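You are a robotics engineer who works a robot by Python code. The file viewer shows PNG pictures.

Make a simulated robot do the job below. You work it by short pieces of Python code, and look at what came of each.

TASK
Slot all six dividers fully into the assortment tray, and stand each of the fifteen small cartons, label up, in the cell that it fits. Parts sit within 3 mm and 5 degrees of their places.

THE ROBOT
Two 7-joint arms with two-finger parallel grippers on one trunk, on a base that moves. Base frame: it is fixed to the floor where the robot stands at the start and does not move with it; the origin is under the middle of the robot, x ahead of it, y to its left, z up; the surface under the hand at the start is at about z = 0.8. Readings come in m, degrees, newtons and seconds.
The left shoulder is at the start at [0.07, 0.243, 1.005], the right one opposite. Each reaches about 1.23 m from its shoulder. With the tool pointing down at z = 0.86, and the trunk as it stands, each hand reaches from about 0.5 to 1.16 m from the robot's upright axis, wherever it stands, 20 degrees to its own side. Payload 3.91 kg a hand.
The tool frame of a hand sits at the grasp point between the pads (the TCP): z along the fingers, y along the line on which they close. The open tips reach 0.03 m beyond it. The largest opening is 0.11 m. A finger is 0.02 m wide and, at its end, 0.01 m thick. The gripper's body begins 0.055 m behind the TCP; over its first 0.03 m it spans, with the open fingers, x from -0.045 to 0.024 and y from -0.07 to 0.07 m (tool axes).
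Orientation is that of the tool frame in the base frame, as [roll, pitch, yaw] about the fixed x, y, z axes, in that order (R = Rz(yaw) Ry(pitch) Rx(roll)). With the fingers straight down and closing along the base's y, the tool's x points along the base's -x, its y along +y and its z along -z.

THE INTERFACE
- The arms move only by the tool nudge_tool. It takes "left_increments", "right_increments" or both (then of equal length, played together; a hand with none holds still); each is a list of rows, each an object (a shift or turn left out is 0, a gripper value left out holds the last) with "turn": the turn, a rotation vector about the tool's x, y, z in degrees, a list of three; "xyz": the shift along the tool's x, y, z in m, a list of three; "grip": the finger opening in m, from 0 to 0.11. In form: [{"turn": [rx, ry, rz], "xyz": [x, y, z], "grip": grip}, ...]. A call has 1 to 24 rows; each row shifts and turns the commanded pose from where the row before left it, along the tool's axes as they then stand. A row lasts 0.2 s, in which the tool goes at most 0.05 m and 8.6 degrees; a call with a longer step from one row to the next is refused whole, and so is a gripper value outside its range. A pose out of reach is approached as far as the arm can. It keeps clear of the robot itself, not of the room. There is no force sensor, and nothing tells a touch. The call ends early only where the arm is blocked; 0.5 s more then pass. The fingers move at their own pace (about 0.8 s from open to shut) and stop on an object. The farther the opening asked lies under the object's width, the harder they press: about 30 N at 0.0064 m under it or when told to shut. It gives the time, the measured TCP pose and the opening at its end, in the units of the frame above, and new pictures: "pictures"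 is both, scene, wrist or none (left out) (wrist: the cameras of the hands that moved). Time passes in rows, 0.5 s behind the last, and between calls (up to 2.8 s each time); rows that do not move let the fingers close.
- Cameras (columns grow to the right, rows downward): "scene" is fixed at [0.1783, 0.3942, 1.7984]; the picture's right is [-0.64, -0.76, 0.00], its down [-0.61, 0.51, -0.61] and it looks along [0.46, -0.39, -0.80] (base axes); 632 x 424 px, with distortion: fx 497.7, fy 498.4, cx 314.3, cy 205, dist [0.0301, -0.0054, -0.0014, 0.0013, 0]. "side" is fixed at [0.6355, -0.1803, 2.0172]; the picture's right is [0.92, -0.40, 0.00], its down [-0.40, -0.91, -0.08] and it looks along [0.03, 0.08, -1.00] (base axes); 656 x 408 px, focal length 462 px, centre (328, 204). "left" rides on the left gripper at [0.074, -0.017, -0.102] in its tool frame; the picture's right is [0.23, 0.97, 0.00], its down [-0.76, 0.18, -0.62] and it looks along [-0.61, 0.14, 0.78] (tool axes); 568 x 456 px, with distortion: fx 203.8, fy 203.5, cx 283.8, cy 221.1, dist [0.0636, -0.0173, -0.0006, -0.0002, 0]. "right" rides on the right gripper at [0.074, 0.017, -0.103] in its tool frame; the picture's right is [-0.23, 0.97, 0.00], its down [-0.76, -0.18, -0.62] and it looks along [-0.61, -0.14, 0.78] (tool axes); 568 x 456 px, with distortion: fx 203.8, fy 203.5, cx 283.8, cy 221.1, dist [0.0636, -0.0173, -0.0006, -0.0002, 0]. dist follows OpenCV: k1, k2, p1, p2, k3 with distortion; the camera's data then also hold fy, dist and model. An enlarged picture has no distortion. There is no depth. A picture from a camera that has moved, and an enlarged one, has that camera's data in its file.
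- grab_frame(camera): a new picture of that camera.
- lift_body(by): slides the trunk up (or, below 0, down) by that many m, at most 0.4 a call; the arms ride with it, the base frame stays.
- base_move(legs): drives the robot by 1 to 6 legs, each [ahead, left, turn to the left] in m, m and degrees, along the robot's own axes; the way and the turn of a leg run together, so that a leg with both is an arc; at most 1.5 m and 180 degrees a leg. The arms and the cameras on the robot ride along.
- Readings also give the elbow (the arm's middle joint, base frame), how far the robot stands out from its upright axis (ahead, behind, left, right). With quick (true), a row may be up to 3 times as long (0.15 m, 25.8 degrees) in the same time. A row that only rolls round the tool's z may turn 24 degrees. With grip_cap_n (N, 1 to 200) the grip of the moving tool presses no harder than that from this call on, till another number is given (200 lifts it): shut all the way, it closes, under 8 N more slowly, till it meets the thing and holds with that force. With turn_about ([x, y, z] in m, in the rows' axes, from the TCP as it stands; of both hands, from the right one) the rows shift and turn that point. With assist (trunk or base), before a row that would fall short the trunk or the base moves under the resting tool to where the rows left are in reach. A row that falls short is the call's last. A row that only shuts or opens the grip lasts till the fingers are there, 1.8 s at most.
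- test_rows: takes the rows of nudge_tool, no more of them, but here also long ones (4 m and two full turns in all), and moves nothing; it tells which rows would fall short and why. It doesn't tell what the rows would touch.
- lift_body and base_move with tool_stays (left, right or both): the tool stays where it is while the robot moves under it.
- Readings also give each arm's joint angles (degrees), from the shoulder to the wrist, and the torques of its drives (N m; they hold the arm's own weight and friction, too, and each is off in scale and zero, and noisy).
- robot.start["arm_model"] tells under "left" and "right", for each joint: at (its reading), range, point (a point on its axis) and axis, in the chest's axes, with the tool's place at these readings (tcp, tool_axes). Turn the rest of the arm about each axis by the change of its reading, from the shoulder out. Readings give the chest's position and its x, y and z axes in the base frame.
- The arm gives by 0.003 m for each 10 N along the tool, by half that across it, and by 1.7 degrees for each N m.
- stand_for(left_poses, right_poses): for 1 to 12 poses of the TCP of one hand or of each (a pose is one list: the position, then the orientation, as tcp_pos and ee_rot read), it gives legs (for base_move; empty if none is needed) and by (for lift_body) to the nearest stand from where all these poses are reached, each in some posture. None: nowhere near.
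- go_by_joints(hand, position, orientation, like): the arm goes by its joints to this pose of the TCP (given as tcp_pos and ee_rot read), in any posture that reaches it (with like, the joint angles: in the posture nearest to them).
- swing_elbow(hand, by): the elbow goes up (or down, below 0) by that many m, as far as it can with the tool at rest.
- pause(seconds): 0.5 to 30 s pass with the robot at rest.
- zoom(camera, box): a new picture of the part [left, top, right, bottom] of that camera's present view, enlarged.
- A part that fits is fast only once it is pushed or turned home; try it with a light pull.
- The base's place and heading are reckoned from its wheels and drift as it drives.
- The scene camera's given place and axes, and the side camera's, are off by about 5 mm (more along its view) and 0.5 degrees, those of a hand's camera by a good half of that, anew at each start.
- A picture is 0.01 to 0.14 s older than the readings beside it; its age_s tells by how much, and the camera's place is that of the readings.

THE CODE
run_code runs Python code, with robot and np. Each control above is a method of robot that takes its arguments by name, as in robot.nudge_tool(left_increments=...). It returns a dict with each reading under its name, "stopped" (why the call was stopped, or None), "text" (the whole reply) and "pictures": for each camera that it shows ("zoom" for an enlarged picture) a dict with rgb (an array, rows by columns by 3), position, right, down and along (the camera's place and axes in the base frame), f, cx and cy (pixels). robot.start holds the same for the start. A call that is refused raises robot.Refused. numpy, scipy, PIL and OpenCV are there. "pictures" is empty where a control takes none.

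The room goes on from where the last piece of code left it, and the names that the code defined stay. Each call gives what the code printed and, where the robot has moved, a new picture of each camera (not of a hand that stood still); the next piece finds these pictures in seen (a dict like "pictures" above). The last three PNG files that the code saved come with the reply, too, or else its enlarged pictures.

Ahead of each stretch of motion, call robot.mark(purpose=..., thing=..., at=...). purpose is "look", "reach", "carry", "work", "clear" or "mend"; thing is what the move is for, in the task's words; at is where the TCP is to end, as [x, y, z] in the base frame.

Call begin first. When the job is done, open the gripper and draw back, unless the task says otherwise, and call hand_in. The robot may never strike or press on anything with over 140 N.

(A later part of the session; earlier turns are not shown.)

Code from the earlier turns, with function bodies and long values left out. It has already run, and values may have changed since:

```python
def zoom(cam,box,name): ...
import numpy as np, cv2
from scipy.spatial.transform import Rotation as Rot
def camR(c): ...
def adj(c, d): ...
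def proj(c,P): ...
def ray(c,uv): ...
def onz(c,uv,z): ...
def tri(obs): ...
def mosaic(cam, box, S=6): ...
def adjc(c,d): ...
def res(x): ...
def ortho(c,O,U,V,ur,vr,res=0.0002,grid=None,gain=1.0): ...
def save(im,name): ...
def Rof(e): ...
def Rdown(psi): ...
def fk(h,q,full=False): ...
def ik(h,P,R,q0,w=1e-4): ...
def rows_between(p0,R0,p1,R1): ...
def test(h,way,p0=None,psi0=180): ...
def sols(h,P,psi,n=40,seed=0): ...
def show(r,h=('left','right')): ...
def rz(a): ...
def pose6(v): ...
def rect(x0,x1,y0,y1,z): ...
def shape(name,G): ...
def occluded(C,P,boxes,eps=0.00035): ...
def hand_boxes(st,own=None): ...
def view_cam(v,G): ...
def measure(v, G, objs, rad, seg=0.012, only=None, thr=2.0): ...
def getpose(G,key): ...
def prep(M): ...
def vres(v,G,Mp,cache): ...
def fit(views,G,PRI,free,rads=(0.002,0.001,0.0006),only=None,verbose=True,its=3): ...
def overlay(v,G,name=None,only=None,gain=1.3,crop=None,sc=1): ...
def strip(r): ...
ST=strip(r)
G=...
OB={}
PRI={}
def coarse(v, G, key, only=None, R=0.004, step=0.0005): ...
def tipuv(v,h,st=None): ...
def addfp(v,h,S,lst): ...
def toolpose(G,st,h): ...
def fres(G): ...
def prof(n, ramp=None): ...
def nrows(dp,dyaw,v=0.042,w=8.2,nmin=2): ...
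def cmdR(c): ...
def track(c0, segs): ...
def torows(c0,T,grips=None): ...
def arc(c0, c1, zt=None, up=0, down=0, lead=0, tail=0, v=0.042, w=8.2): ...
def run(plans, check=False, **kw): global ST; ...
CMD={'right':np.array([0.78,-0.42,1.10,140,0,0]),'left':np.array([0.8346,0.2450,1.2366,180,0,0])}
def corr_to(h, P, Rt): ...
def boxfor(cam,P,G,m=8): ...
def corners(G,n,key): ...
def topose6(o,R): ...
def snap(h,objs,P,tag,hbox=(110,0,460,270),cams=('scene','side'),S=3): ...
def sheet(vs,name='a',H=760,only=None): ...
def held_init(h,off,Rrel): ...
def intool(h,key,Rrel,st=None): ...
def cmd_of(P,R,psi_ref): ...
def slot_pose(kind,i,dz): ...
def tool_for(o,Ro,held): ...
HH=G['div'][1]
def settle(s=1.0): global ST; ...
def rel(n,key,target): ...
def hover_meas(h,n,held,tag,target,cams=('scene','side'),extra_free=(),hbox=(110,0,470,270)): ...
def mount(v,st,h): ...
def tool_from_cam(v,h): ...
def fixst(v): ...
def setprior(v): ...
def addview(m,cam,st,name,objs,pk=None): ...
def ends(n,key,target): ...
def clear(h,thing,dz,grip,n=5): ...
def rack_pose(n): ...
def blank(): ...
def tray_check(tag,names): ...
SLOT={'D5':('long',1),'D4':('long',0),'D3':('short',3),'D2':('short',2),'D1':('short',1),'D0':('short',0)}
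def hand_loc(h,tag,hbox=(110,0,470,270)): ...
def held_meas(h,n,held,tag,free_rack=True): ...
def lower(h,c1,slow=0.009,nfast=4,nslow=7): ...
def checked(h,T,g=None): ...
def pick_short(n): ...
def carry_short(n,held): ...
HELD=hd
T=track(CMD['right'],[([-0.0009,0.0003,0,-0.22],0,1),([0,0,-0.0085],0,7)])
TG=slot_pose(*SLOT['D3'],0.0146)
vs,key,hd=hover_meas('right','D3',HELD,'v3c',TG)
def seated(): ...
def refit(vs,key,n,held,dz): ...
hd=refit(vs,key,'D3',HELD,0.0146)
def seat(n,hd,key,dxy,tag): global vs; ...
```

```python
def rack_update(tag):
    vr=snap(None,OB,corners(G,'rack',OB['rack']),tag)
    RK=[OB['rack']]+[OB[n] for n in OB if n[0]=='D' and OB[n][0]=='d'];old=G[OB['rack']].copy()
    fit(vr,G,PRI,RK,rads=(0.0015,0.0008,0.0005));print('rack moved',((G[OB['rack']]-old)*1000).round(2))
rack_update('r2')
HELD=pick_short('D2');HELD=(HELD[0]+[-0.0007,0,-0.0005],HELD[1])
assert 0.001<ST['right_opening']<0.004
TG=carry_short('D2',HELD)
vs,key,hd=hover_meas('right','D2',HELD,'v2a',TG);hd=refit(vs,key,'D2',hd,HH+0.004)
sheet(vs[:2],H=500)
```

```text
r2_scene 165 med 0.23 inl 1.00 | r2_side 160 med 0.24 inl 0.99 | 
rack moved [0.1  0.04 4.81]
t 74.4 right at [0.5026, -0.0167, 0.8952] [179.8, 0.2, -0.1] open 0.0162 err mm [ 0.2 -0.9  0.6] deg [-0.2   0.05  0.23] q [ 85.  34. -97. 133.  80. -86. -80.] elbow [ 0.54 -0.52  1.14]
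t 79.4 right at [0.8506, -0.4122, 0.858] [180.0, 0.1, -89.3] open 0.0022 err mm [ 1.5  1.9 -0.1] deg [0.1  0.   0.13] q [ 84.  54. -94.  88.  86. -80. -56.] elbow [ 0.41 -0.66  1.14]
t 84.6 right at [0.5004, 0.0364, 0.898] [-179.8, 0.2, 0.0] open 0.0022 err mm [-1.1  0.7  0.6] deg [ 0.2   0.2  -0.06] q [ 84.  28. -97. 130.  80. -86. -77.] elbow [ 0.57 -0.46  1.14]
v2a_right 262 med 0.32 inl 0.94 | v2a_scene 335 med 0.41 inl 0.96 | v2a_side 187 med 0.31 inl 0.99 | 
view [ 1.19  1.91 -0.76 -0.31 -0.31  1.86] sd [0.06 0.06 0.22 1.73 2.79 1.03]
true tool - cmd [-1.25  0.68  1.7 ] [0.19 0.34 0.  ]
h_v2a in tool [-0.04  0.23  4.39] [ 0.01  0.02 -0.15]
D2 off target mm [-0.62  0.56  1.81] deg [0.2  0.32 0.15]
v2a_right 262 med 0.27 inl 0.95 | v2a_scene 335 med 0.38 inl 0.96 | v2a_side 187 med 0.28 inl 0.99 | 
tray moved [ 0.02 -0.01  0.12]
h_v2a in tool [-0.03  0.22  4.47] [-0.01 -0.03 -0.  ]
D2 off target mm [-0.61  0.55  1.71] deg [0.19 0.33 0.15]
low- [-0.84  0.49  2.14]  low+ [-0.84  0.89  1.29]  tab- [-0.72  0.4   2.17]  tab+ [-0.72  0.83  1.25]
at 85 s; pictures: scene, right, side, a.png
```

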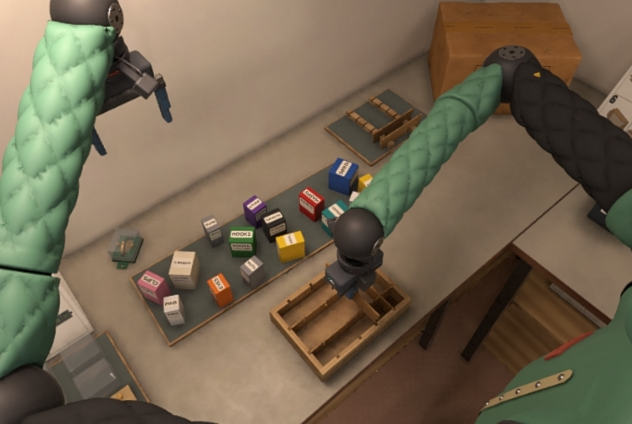

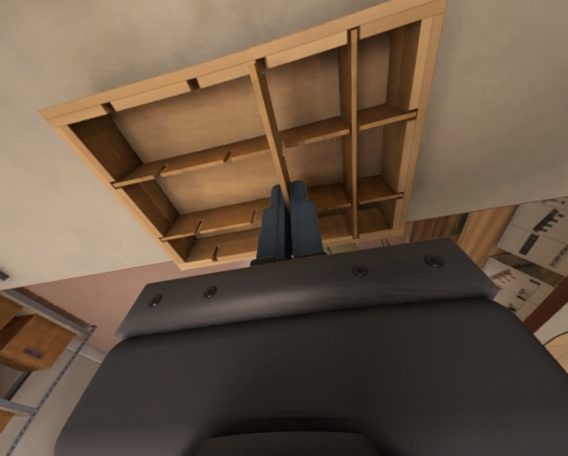

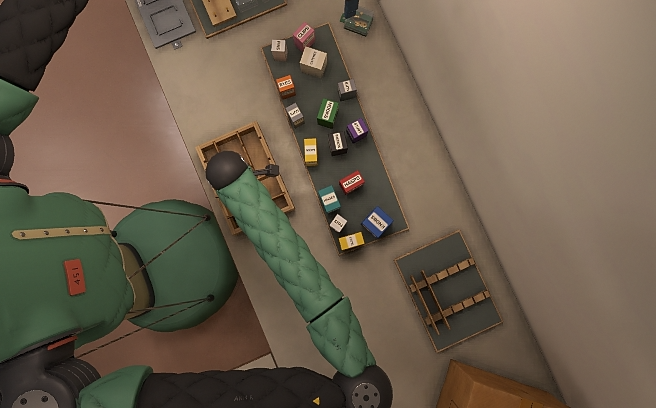

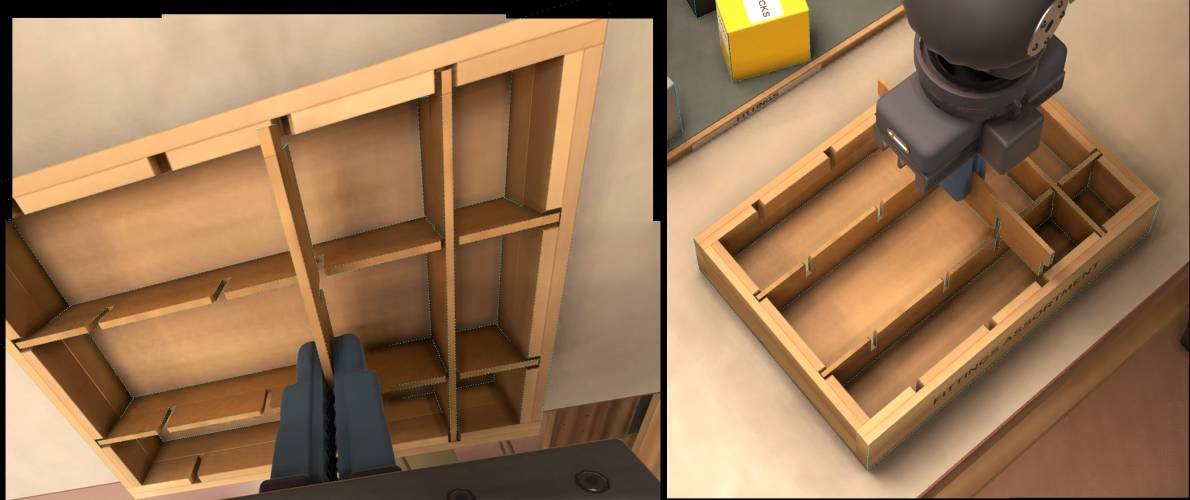

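```python
def lower_short(n,hd,OFF,tag):
    TG=slot_pose(*SLOT[n],0.0155);P,R=tool_for(*TG,hd);c1=cmd_of(P,R,CMD['right'][3])+OFF
    print('step',(c1-CMD['right']).round(4));run({'right':(lower('right',c1,slow=0.0095),None)})
    vs,key,hd2=hover_meas('right',n,hd,tag,TG);hd2=refit(vs,key,n,hd2,0.0155);return vs,key,hd2
vs,key,hd=lower_short('D2',hd,np.array([0.0005,-0.0002,-0.0013,-0.15,0,0]),'v2b');sheet(vs[:2],H=500)
```

```text
step [-0.0001 -0.0001 -0.0293 -0.3004 -0.     -0.0002]
t 86.7 right at [0.5012, 0.035, 0.8721] [-179.9, 1.0, 0.2] open 0.0022 err mm [-0.2 -0.6  4. ] deg [0.1  1.01 0.44] q [ 83.  28. -98. 128.  78. -85. -78.] elbow [ 0.56 -0.46  1.12]
v2b_right 208 med 0.44 inl 0.88 | v2b_scene 317 med 0.41 inl 0.93 | v2b_side 217 med 0.36 inl 0.92 | 
view [ 3.83  0.88 -0.21  0.37  0.32  0.05] sd [0.05 0.06 0.24 1.96 2.94 1.1 ]
true tool - cmd [-0.92 -0.37  3.48] [0.24 1.19 0.32]
h_v2b in tool [-0.01  0.21  4.33] [0.16 0.03 0.09]
D2 off target mm [-0.49 -0.54  2.32] deg [0.4  1.16 0.08]
v2b_right 218 med 0.36 inl 0.98 | v2b_scene 316 med 0.43 inl 0.97 | v2b_side 214 med 0.32 inl 0.98 | 
tray moved [-0.01  0.    0.02]
h_v2b in tool [-0.    0.21  4.2 ] [ 0.01 -0.    0.02]
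D2 off target mm [-0.52 -0.5   2.45] deg [0.39 1.12 0.08]
low- [-1.27 -0.34  3.9 ]  low+ [-1.3  -0.12  1.03]  tab- [-0.87 -0.49  4.01]  tab+ [-0.9  -0.25  0.91]
at 87 s; pictures: scene, right, side, a.png
```

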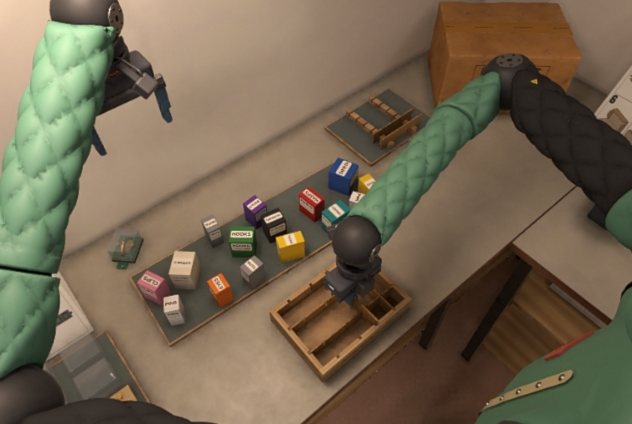

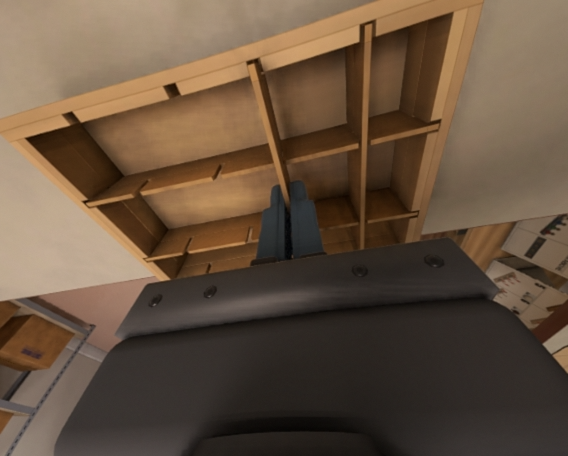

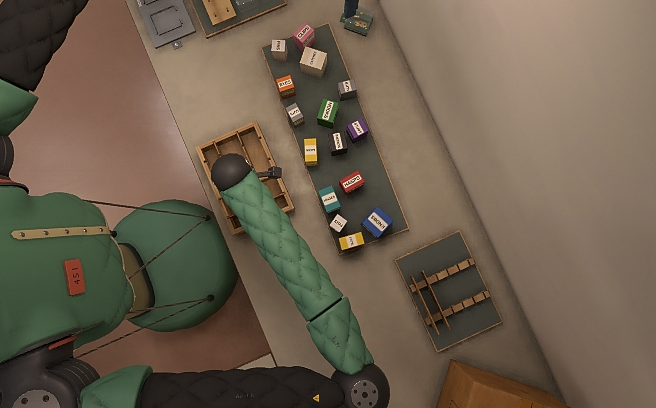

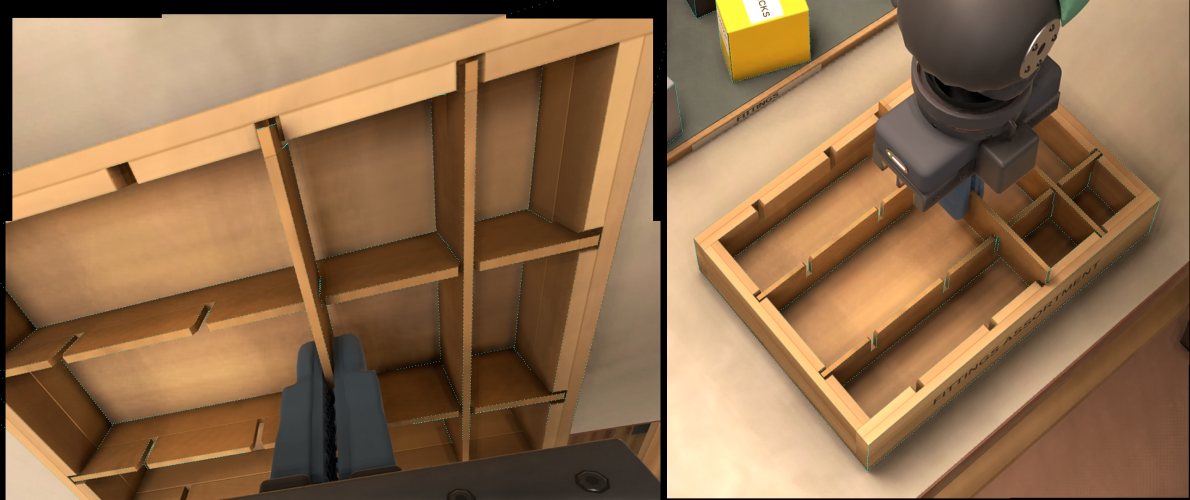

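```python
robot.mark(purpose='mend',thing='short divider',at=list(CMD['right'][:3]+[0.001,0.0003,0.001]))
run({'right':(track(CMD['right'],[([0.0011,0.0003,0.0015,0],0,3)]),None)})
TG=slot_pose(*SLOT['D2'],0.017)
vs,key,hd=hover_meas('right','D2',hd,'v2c',TG);hd=refit(vs,key,'D2',hd,0.017);blank()
```

```text
t 87.5 right at [0.5014, 0.0348, 0.8724] [179.9, 0.9, 0.0] open 0.0022 err mm [-1.1 -1.1  2.8] deg [-0.1   0.91  0.24] q [ 83.  28. -98. 129.  78. -85. -78.] elbow [ 0.56 -0.46  1.12]
v2c_right 220 med 0.50 inl 0.87 | v2c_scene 319 med 0.44 inl 0.94 | v2c_side 213 med 0.33 inl 0.95 | 
view [ 0.15 -0.08  2.59 -0.23 -0.2   0.72] sd [0.06 0.06 0.24 1.97 2.96 1.09]
true tool - cmd [-2.2  -0.55  2.29] [-0.05  0.87  0.27]
h_v2c in tool [0.02 0.18 4.19] [-0.01 -0.16  0.04]
D2 off target mm [-0.59 -0.41  1.26] deg [ 0.12  1.   -0.02]
v2c_right 222 med 0.29 inl 0.98 | v2c_scene 319 med 0.43 inl 0.96 | v2c_side 213 med 0.31 inl 0.98 | 
tray moved [-0.   -0.   -0.12]
h_v2c in tool [0.   0.19 4.18] [-0.    0.17  0.  ]
D2 off target mm [-0.54 -0.49  1.21] deg [ 0.14  0.93 -0.04]
low- [-1.16 -0.34  2.41]  low+ [-1.18 -0.44  0.03]  tab- [-0.83 -0.39  2.5 ]  tab+ [-0.85 -0.49 -0.07]
at 87 s; pictures: scene, side, a.png
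```

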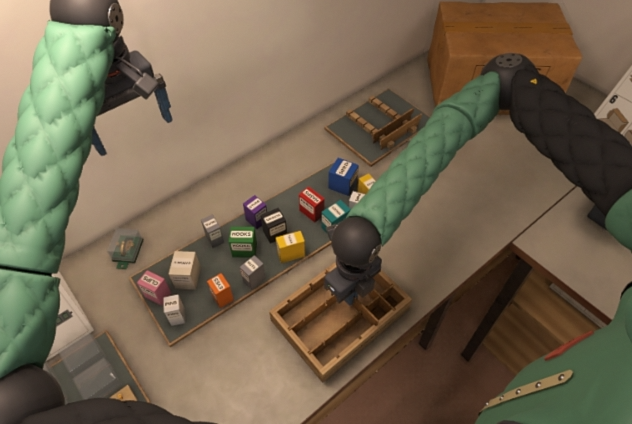

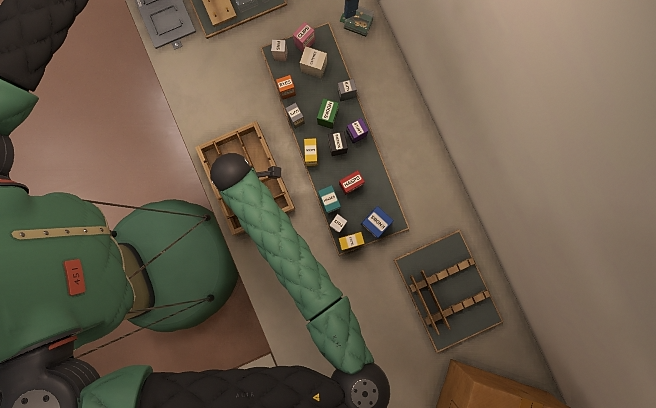

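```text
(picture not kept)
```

```python
run({'right':(track(CMD['right'],[([-0.0002,0,0.0035,0],0,3)]),None)})
TG=slot_pose(*SLOT['D2'],0.020)
vs,key,hd=hover_meas('right','D2',hd,'v2d',TG);hd=refit(vs,key,'D2',hd,0.020);blank()
```

```text
t 88.3 right at [0.5014, 0.0357, 0.8738] [179.9, 0.1, 0.2] open 0.0022 err mm [-0.9 -0.2  0.7] deg [-0.1   0.11  0.44] q [ 83.  27. -98. 129.  77. -85. -78.] elbow [ 0.56 -0.46  1.12]
v2d_right 228 med 0.34 inl 0.95 | v2d_scene 318 med 0.44 inl 0.97 | v2d_side 212 med 0.31 inl 0.99 | 
view [-0.3  -0.12 -0.83 -0.4   0.99  1.03] sd [0.06 0.06 0.24 2.   2.96 1.11]
true tool - cmd [-1.03 -0.4   0.99] [-0.05  0.08  0.29]
h_v2d in tool [0.01 0.2  4.36] [-0.05 -0.01 -0.1 ]
D2 off target mm [ 0.42 -0.28  0.29] deg [0.06 0.06 0.09]
v2d_right 225 med 0.33 inl 0.94 | v2d_scene 320 med 0.39 inl 0.97 | v2d_side 213 med 0.32 inl 0.99 | 
tray moved [0.01 0.   0.08]
h_v2d in tool [-0.03  0.17  4.39] [-0.02 -0.03  0.02]
D2 off target mm [ 0.42 -0.28  0.26] deg [0.06 0.16 0.07]
low- [ 0.31 -0.33  0.46]  low+ [ 0.31 -0.14  0.06]  tab- [ 0.37 -0.36  0.48]  tab+ [ 0.37 -0.16  0.04]
at 88 s; pictures: scene, side, a.png
```

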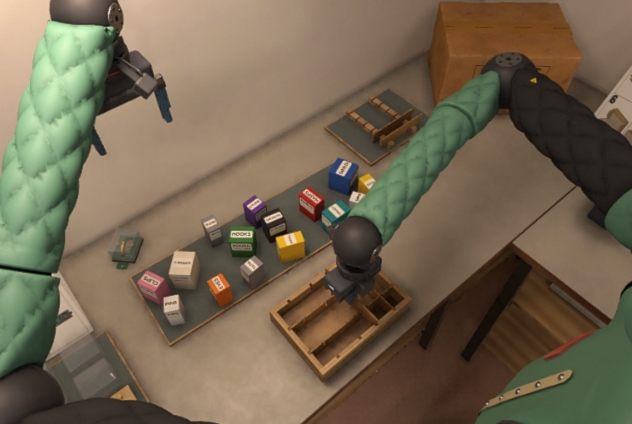

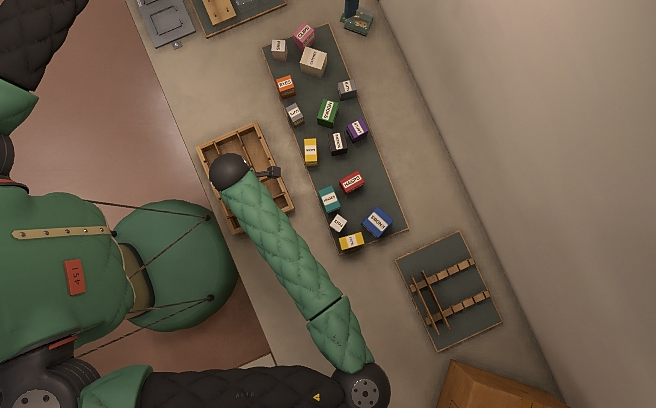

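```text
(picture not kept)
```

```python
run({'right':(track(CMD['right'],[([-0.0001,0.0001,-0.005,0],0,6)]),None)})
TG=slot_pose(*SLOT['D2'],0.0153)
vs,key,hd=hover_meas('right','D2',hd,'v2e',TG);hd=refit(vs,key,'D2',hd,0.0153);blank()
```

```text
t 89.8 right at [0.5016, 0.0353, 0.8684] [179.9, 0.1, 0.2] open 0.0022 err mm [-0.6 -0.7  0.3] deg [-0.1   0.11  0.44] q [ 83.  28. -99. 129.  77. -85. -78.] elbow [ 0.56 -0.46  1.12]
v2e_right 219 med 0.32 inl 0.97 | v2e_scene 321 med 0.39 inl 0.96 | v2e_side 217 med 0.31 inl 0.98 | 
view [ 0.59 -1.07  0.84 -0.14  0.15  1.19] sd [0.06 0.06 0.27 2.   3.61 1.17]
true tool - cmd [-0.88 -0.75  1.7 ] [-0.03  0.15  0.35]
h_v2e in tool [-0.03  0.14  4.23] [ 0.   -0.08  0.06]
D2 off target mm [ 0.41 -0.48  0.83] deg [0.07 0.24 0.07]
v2e_right 220 med 0.31 inl 0.97 | v2e_scene 321 med 0.41 inl 0.96 | v2e_side 217 med 0.31 inl 0.98 | 
tray moved [-0.01 -0.    0.02]
h_v2e in tool [-0.02  0.14  4.22] [ 0.02 -0.04 -0.01]
D2 off target mm [ 0.42 -0.47  0.81] deg [0.08 0.27 0.07]
low- [ 0.24 -0.5   1.16]  low+ [ 0.23 -0.32  0.47]  tab- [ 0.33 -0.54  1.19]  tab+ [ 0.33 -0.34  0.44]
at 90 s; pictures: scene, right, side, a.png
```

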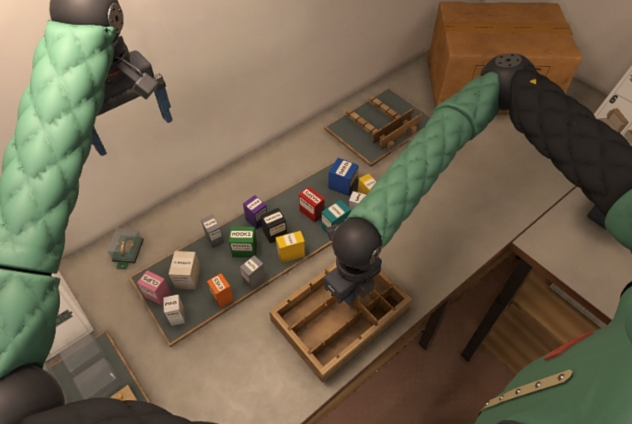

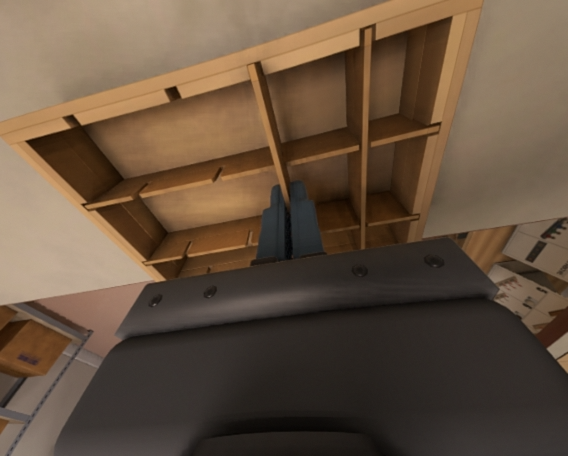

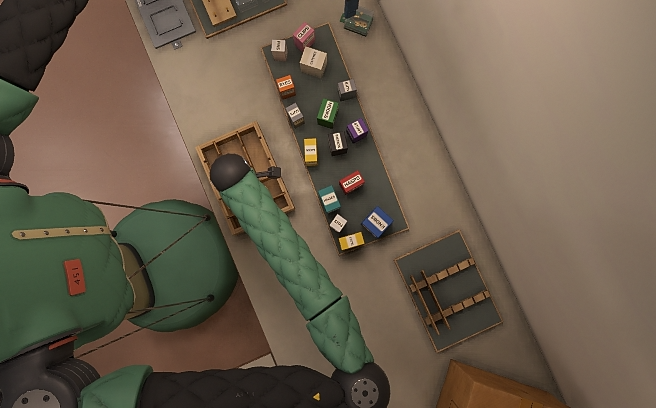

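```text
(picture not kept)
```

```python
seat('D2',hd,key,[-0.0002,0.0002,0,-0.05],'v2f');sheet(vs[:2],H=500)
```

```text
t 91.3 right at [0.5016, 0.0362, 0.853] [179.8, -0.1, 0.1] open 0.0022 err mm [-0.4 -0.   3.4] deg [-0.2  -0.09  0.39] q [  82.   27. -100.  128.   75.  -84.  -78.] elbow [ 0.56 -0.46  1.11]
v2f_right 157 med 0.33 inl 0.99 | v2f_scene 322 med 0.41 inl 0.97 | v2f_side 225 med 0.30 inl 0.97 | 
view [ 0.19  1.34 -0.74  0.64  0.22  0.59] sd [0.26 0.1  0.48 2.43 7.17 2.49]
true tool - cmd [-0.7  -0.74  3.76] [-0.1  -0.06  0.37]
h_v2f in tool [1.82 0.18 4.29] [ 0.21  0.05 -0.09]
D2 off target mm [ 2.26 -0.3   0.62] deg [0.23 0.02 0.13]
v2f_right 157 med 0.27 inl 0.99 | v2f_scene 317 med 0.38 inl 0.97 | v2f_side 225 med 0.30 inl 0.98 | 
tray moved [ 0.    0.   -0.06]
h_v2f in tool [1.83 0.18 4.5 ] [-0.03 -0.11 -0.05]
D2 off target mm [ 2.3  -0.33  0.35] deg [0.22 0.16 0.18]
low- [ 2.2  -0.42  0.55]  low+ [2.19 0.06 0.15]  tab- [ 2.25 -0.52  0.57]  tab+ [ 2.25 -0.    0.14]
at 91 s; pictures: scene, right, side, a.png
```

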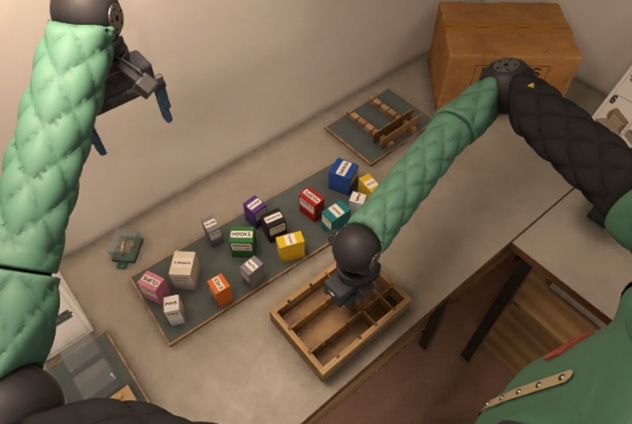

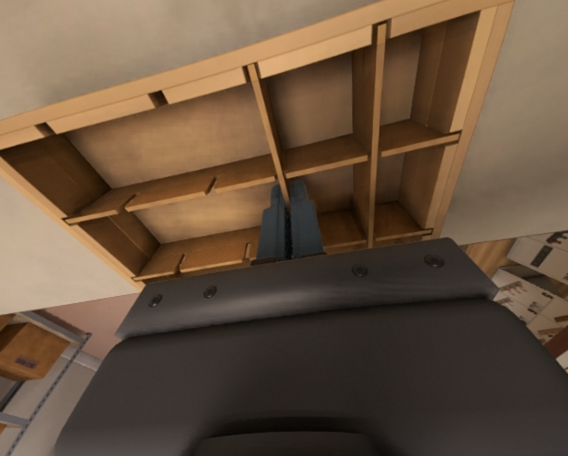

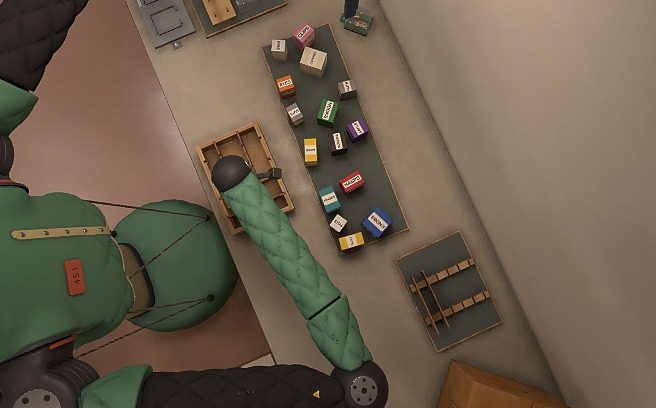

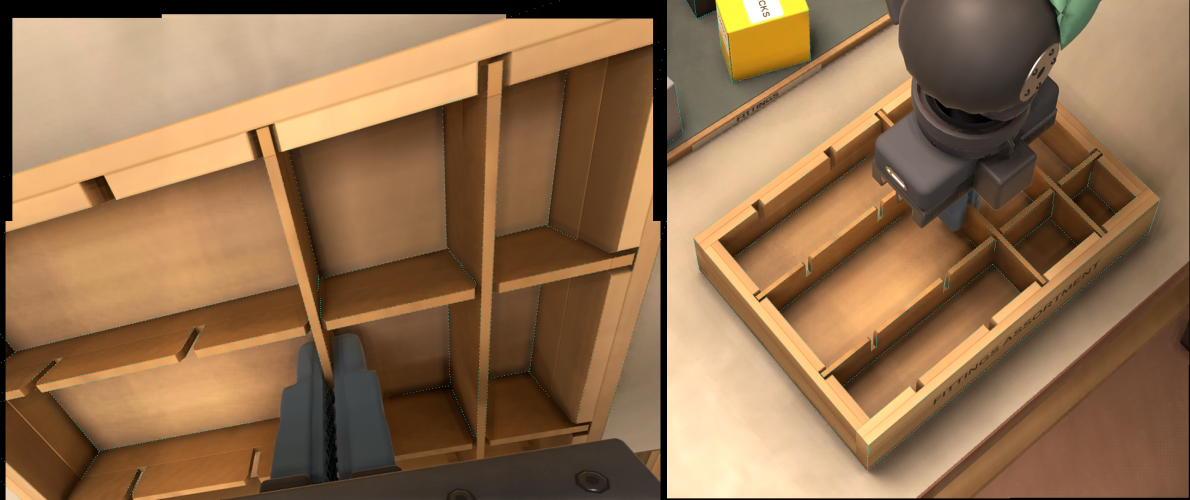

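```python
G['sD2']=topose6(*slot_pose(*SLOT['D2'],-0.0003))+[0.0003,-0.0003,0,0,0,0.002]
rack_update('r3')
HELD=pick_short('D0');HELD=(HELD[0]+[-0.0005,0.0001,-0.0005],HELD[1])
assert 0.001<ST['right_opening']<0.004
TG=carry_short('D0',HELD)
vs,key,hd=hover_meas('right','D0',HELD,'v0a',TG);hd=refit(vs,key,'D0',hd,HH+0.004)
sheet(vs[:2],H=500)
```

```text
r3_scene 123 med 0.29 inl 0.99 | r3_side 116 med 0.28 inl 1.00 | 
rack moved [-0.25  0.01  1.1 ]
t 92.9 right at [0.5032, 0.0351, 0.8952] [179.8, -0.1, 0.1] open 0.0164 err mm [ 1.2 -1.1  0.6] deg [-0.2  -0.09  0.39] q [ 84.  28. -97. 129.  79. -86. -78.] elbow [ 0.57 -0.46  1.13]
t 98.1 right at [0.7894, -0.4145, 0.8585] [179.9, 0.2, -89.2] open 0.0026 err mm [0.5 0.3 0.4] deg [0.2  0.1  0.16] q [ 81.  60. -93.  97.  84. -80. -52.] elbow [ 0.38 -0.69  1.15]
t 103.0 right at [0.5023, 0.0785, 0.8993] [-179.9, 0.1, 0.5] open 0.0022 err mm [ 1.  -1.4  1.9] deg [0.1  0.1  0.43] q [ 83.  22. -96. 126.  80. -87. -76.] elbow [ 0.58 -0.41  1.13]
v0a_right 290 med 0.35 inl 0.96 | v0a_scene 312 med 0.44 inl 0.97 | v0a_side 169 med 0.36 inl 0.97 | 
view [ 0.56  0.13 -0.18 -0.3   0.27  0.34] sd [0.13 0.07 0.35 2.08 4.92 1.13]
true tool - cmd [-0.11 -0.57  2.25] [0.02 0.24 0.28]
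h_v0a in tool [-0.37  0.82  4.15] [ 0.48 -0.61 -0.14]
D0 off target mm [ 0.01 -1.19  2.61] deg [0.49 0.86 0.42]
v0a_right 287 med 0.30 inl 0.97 | v0a_scene 310 med 0.36 inl 0.98 | v0a_side 166 med 0.39 inl 0.96 | 
tray moved [ 0.03 -0.   -0.  ]
h_v0a in tool [-0.4   0.82  4.23] [-0.01  0.02 -0.01]
D0 off target mm [-0.   -1.23  2.53] deg [0.5  0.84 0.42]
low- [-0.57 -1.43  3.61]  low+ [-0.59 -0.34  1.46]  tab- [-0.27 -1.65  3.69]  tab+ [-0.29 -0.48  1.37]
at 103 s; pictures: scene, right, side, a.png
```

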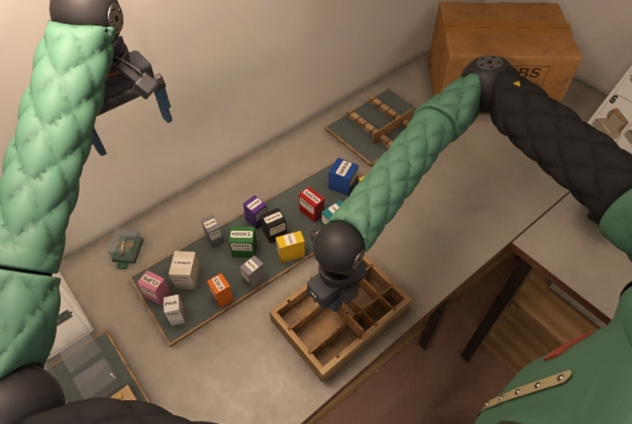

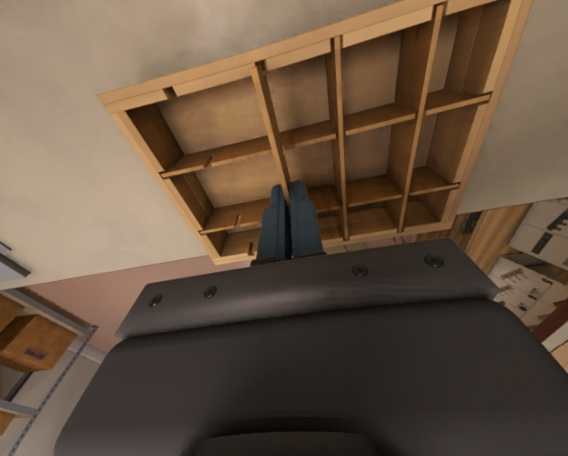

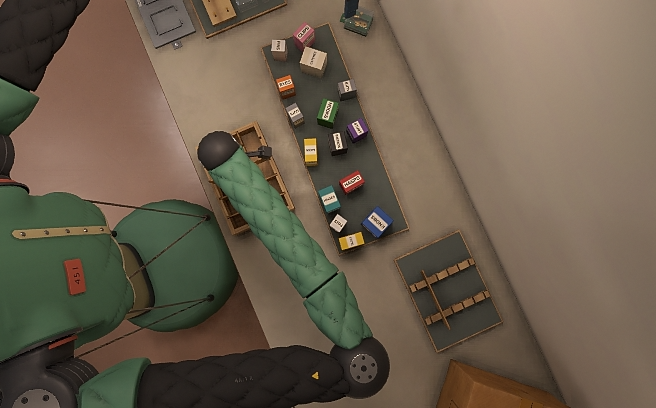

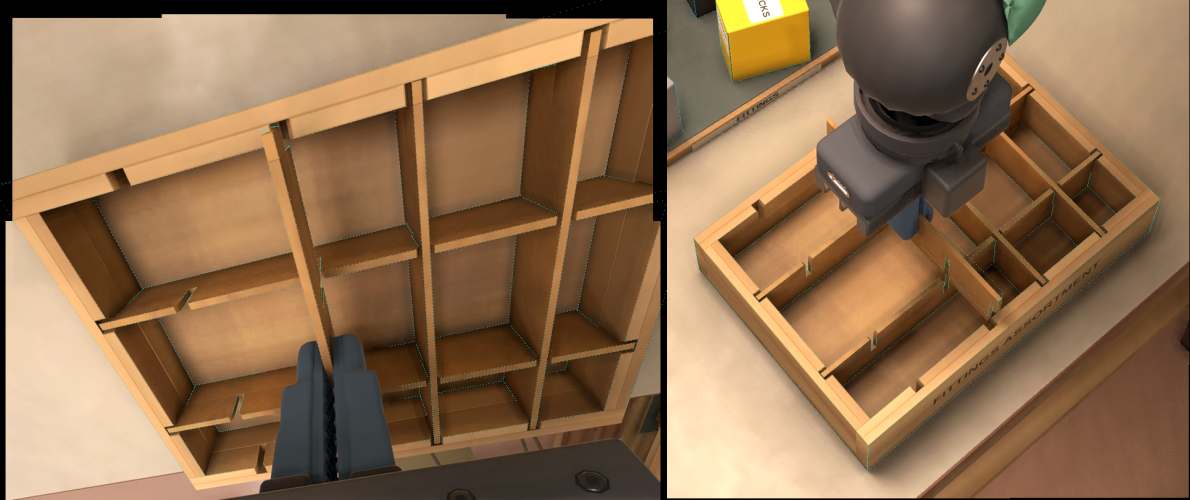

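```python
def heldfit(vs,key,n,held,dz,more=True):
    h=vs[0]['cam'];R0=held[1]
    R0=np.round(R0);st=vs[0]['st']
    p,R=toolpose(G,st,h);G[key]=topose6(p+R@np.array([held[0][0],0.00018,held[0][2]]),R@Rot.from_rotvec([0,Rot.from_matrix(held[1]@R0.T).as_rotvec()[1],0]).as_matrix()@R0)
    PRI.pop(key,None)
    def ex(g):
        p,R=toolpose(g,st,h);o,Rd=getpose(g,key)
        return np.r_[(R.T@(o-p)-[held[0][0],0.00018,held[0][2]])/[.001,.00006,.0007],(Rot.from_matrix(R.T@Rd@R0.T).as_rotvec()-[0.0008,0,-0.001])/np.radians([.1,.4,.08])]
    ks=[k for k in seated() if k!=key];old=G[OB['tray']].copy()
    for k in ks: PRI[k]=(G[k].copy(),np.array([.0003,.0003,.0002,.005,.002,.003]))
    fit(vs,G,PRI,[key,vs[0]['pk'],OB['tray']]+ks,rads=(0.0009,0.0006,0.0005),extra=ex)
    p,R=toolpose(G,st,h);print('tray moved',((G[OB['tray']]-old)*1000).round(2),'true tool - cmd',((p-CMD[h][:3])*1000).round(2),np.degrees(Rot.from_matrix(R@cmdR(CMD[h]).T).as_rotvec()).round(2))
    TG=slot_pose(*SLOT[n],dz);hd=intool(h,key,R0);rel(n,key,TG);ends(n,key,TG);return hd
def meas(n,held,tag,dz):
    h='right';key='h_'+tag;G[key]=held_init(h,*held);ob=dict(OB);ob[n]=key
    vs=snap(h,ob,np.vstack([corners(G,n,key),corners(G,'tray',OB['tray'])]),tag,hbox=(110,0,470,270))
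    coarse(vs[0],G,vs[0]['pk'],R=0.0015,only=[k for k in ob if k!=n]);G[key]=held_init(h,*held)
    fit(vs[:1],G,PRI,[vs[0]['pk']],rads=(0.001,0.0006),only=[k for k in ob if k!=n],verbose=False)
    return vs,key,heldfit(vs,key,n,held,dz)
hd=heldfit(vs,key,'D0',(np.array([-0.0004,0,0.0044]),HELD[1]),HH+0.004)
overlay(vs[0],G,'a',crop=(330,130,630,600),sc=2);
```

```text
v0a_right 288 med 0.30 inl 0.97 | v0a_scene 308 med 0.36 inl 0.98 | v0a_side 166 med 0.40 inl 0.97 | 
tray moved [-0.  0. -0.] true tool - cmd [-0.06 -0.62  2.26] [0.04 0.25 0.27]
h_v0a in tool [-0.86  0.3   6.52] [ 0.07 -0.28  0.  ]
D0 off target mm [-0.48 -0.71  0.24] deg [0.11 0.53 0.27]
low- [-0.84 -0.98  0.92]  low+ [-0.85 -0.29 -0.44]  tab- [-0.65 -1.05  0.97]  tab+ [-0.66 -0.31 -0.49]
at 103 s; pictures: a.png
```

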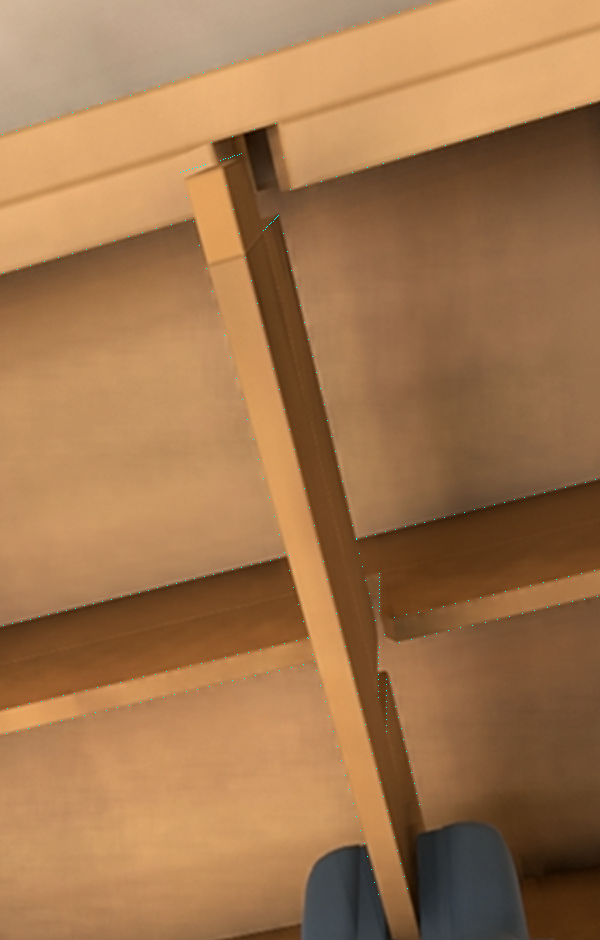

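```python
ob=vs[0]['objs']
v6=addview(mosaic('right',[230,45,324,200],6),'right',ST,'v0a6',ob);G[v6['pk']]=G[v6['pk']].copy()
fit(vs[:1],G,PRI,[vs[0]['pk']],rads=(0.001,0.0006),only=[k for k in ob if k!='D0'],verbose=False)
for y0,z0 in((0.0002,0.0044),(0.0008,0.0044),(0.0005,0.0055)):
    G[key]=held_init('right',[-0.0015,y0,z0],HELD[1]);PRI[key]=(G[key].copy(),np.array([.002]*3+[.02]*3))
    fit(vs+[v6],G,PRI,[key,vs[0]['pk']],rads=(0.001,0.0007,0.0005,0.0004))
    hd=intool('right',key,HELD[1]);ends('D0',key,TG)
a=overlay(v6,G);b=overlay(vs[1],G,sc=3,crop=(310,170,640,480))
save(np.hstack([a,cv2.resize(b,(int(b.shape[1]*a.shape[0]/b.shape[0]),a.shape[0]))]),'a')
```

```text
v0a_right 289 med 0.29 inl 0.96 | v0a_scene 310 med 0.38 inl 0.98 | v0a_side 166 med 0.39 inl 0.96 | v0a6 36 med 0.45 inl 0.97 | 
h_v0a in tool [-1.02  0.93  3.06] [ 0.51  0.52 -0.02]
low- [-0.39 -1.34  3.37]  low+ [-0.4  -0.59  4.07]  tab- [-0.49 -1.56  3.34]  tab+ [-0.49 -0.75  4.09]  
v0a_right 289 med 0.30 inl 0.97 | v0a_scene 310 med 0.37 inl 0.98 | v0a_side 166 med 0.39 inl 0.97 | v0a6 37 med 0.49 inl 0.92 | 
h_v0a in tool [-1.03  0.94  2.83] [ 0.5   0.57 -0.  ]
low- [-0.38 -1.33  3.53]  low+ [-0.39 -0.63  4.36]  tab- [-0.5  -1.54  3.5 ]  tab+ [-0.5  -0.79  4.39]  
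v0a_right 289 med 0.29 inl 0.97 | v0a_scene 319 med 0.35 inl 0.98 | v0a_side 166 med 0.38 inl 0.97 | v0a6 38 med 0.22 inl 1.00 | 
h_v0a in tool [-1.15  0.13  9.59] [ 0.06  0.14 -0.07]
low- [-0.83 -0.92 -2.69]  low+ [-0.83 -0.03 -2.95]  tab- [-0.79 -0.99 -2.68]  tab+ [-0.8  -0.02 -2.96]
at 103 s; pictures: a.png
```

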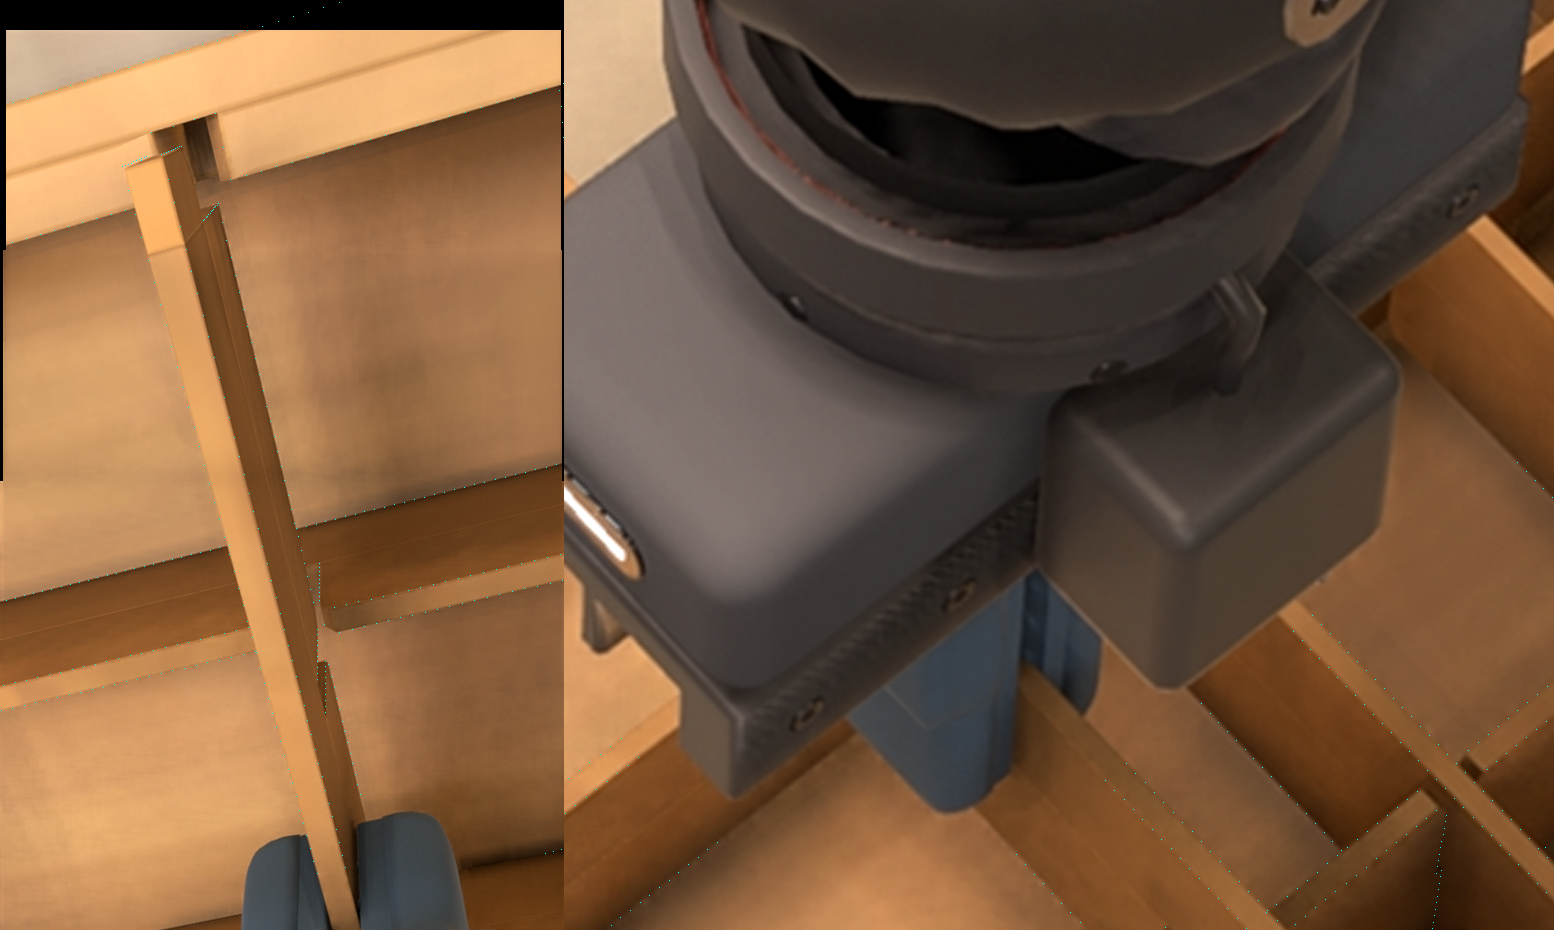

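```python
def step_to(n,hd,dz,bias=np.zeros(6)):
    P,R=tool_for(*slot_pose(*SLOT[n],dz),hd);return corr_to('right',P,R)+bias-CMD['right']
d=step_to('D0',hd,0.0225,np.array([0,-0.0002,0,0,0,0]));print(d);dz=np.array([0,0,d[2],0,0,0])
robot.mark(purpose='carry',thing='short divider',at=list(CMD['right'][:3]+d[:3]-[0,0,0.023]))
run({'right':(track(CMD['right'],[(d-dz,0,2),(dz,1,5)]),None)})
vs,key,hd=meas('D0',hd,'v0b',0.0225);blank()
```

```text
[ 0.0008  0.0003 -0.0181 -0.3472 -0.0015 -0.0017]
t 104.5 right at [0.5016, 0.0784, 0.8795] [-180.0, 0.3, 0.0] open 0.0022 err mm [-0.4 -1.8  0.2] deg [0.08 0.4  0.28] q [ 82.  22. -97. 126.  78. -87. -76.] elbow [ 0.58 -0.42  1.11]
v0b_right 239 med 0.30 inl 0.97 | v0b_scene 309 med 0.41 inl 0.97 | v0b_side 168 med 0.38 inl 0.97 | 
tray moved [-0.01 -0.01  0.04] true tool - cmd [-0.74 -1.02  1.38] [0.03 0.4  0.15]
h_v0b in tool [-1.24  0.16  9.43] [ 0.09  0.22 -0.06]
D0 off target mm [-0.78 -0.64 -0.72] deg [ 0.04  0.08 -0.14]
low- [-0.83 -0.43 -0.62]  low+ [-0.83 -0.79 -0.83]  tab- [-0.8  -0.43 -0.61]  tab+ [-0.8  -0.82 -0.83]
at 105 s; pictures: scene, right, side, a.png
```

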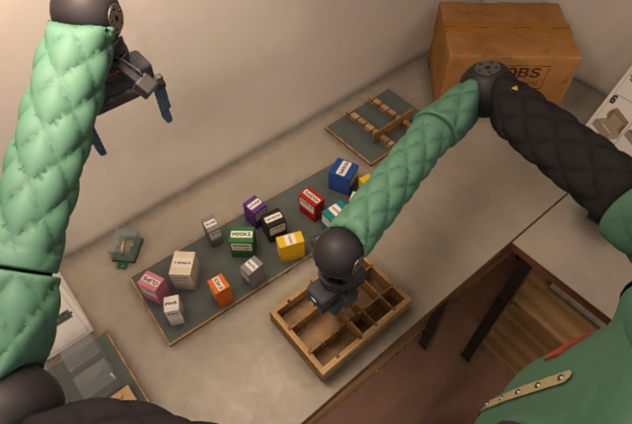

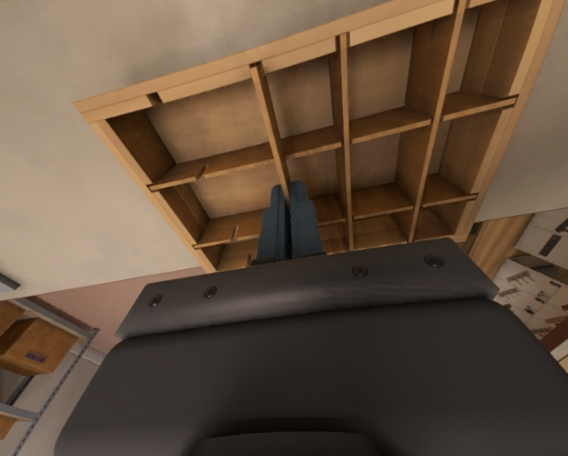

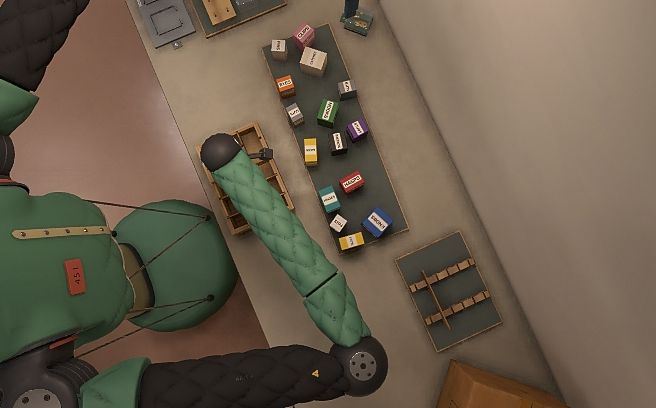

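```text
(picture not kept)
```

```python
run({'right':(track(CMD['right'],[([0.00095,0.0004,0,0.1],0,1),([0,0,-0.007],0,7)]),None)})
vs,key,hd=meas('D0',hd,'v0c',0.0148);blank()
```

```text
t 106.0 right at [0.5037, 0.0793, 0.8741] [179.9, 0.3, 0.1] open 0.0022 err mm [ 0.7 -1.3  1.8] deg [-0.02  0.4   0.28] q [ 82.  22. -97. 126.  78. -86. -76.] elbow [ 0.58 -0.42  1.11]
v0c_right 221 med 0.31 inl 0.97 | v0c_scene 305 med 0.39 inl 0.97 | v0c_side 168 med 0.38 inl 0.98 | 
tray moved [-0.    0.    0.03] true tool - cmd [-0.94 -0.38  1.63] [-0.01  0.42  0.14]
h_v0c in tool [-1.28  0.14  9.24] [ 0.08  0.05 -0.09]
D0 off target mm [-0.06  0.41  0.43] deg [-0.01  0.27 -0.03]
low- [-0.25  0.44  0.78]  low+ [-0.25  0.37  0.08]  tab- [-0.15  0.44  0.81]  tab+ [-0.15  0.37  0.05]
at 106 s; pictures: scene, right, side, a.png
```

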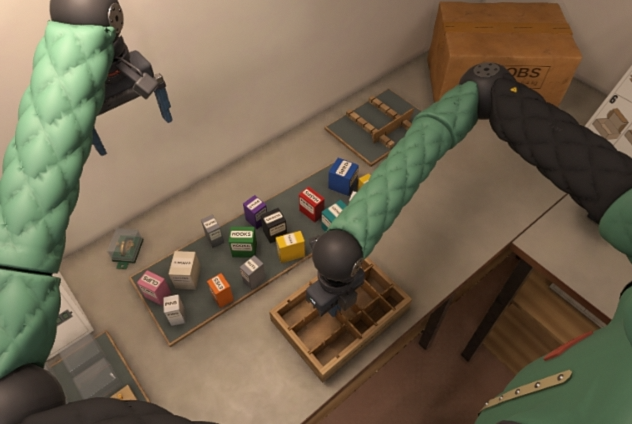

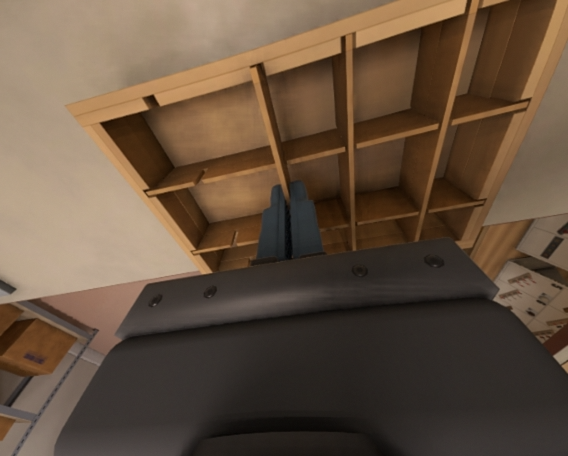

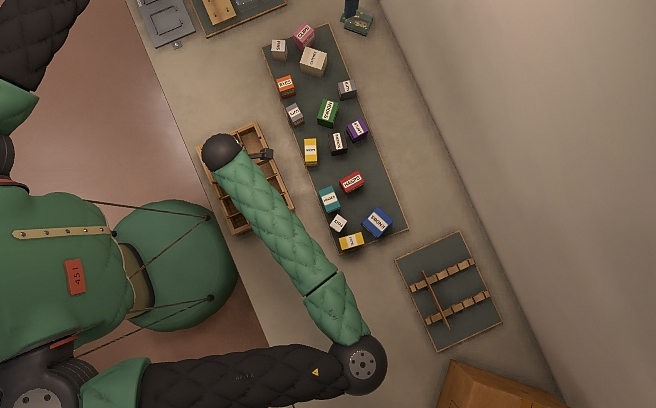

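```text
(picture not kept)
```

```python
def seat(n,hd,key,dxy,tag):
    global vs
    o,R=getpose(G,key);top=o[2]-G['z_t'][0]
    T=track(CMD['right'],[(dxy,0,2),([0,0,-(top+0.0002+0.0022),0],0,7)])
    robot.mark(purpose='work',thing='short divider',at=list(T[-1][:3]))
    run({'right':(T,None)})
    vs,key,hd=meas(n,hd,tag,-0.001)
    return key
key=seat('D0',hd,key,[0.0001,-0.0003,0,0],'v0d');sheet(vs[:2],H=500)
```

```text
t 107.6 right at [0.5026, 0.0795, 0.8574] [-180.0, 0.2, 0.0] open 0.0022 err mm [-0.5 -0.8  2.7] deg [0.08 0.3  0.18] q [ 81.  22. -98. 125.  76. -86. -76.] elbow [ 0.57 -0.41  1.1 ]
v0d_right 178 med 0.27 inl 0.98 | v0d_scene 307 med 0.37 inl 0.97 | v0d_side 178 med 0.33 inl 0.99 | 
tray moved [-0.01  0.01 -0.03] true tool - cmd [-1.07 -0.75  3.54] [0.06 0.37 0.05]
h_v0d in tool [-1.19  0.15  9.18] [-0.    0.04 -0.06]
D0 off target mm [ 0.01 -0.26  0.56] deg [-0.03  0.23 -0.14]
low- [-0.15 -0.1   0.86]  low+ [-0.16 -0.47  0.26]  tab- [-0.07 -0.07  0.88]  tab+ [-0.07 -0.47  0.23]
at 108 s; pictures: scene, right, side, a.png
```

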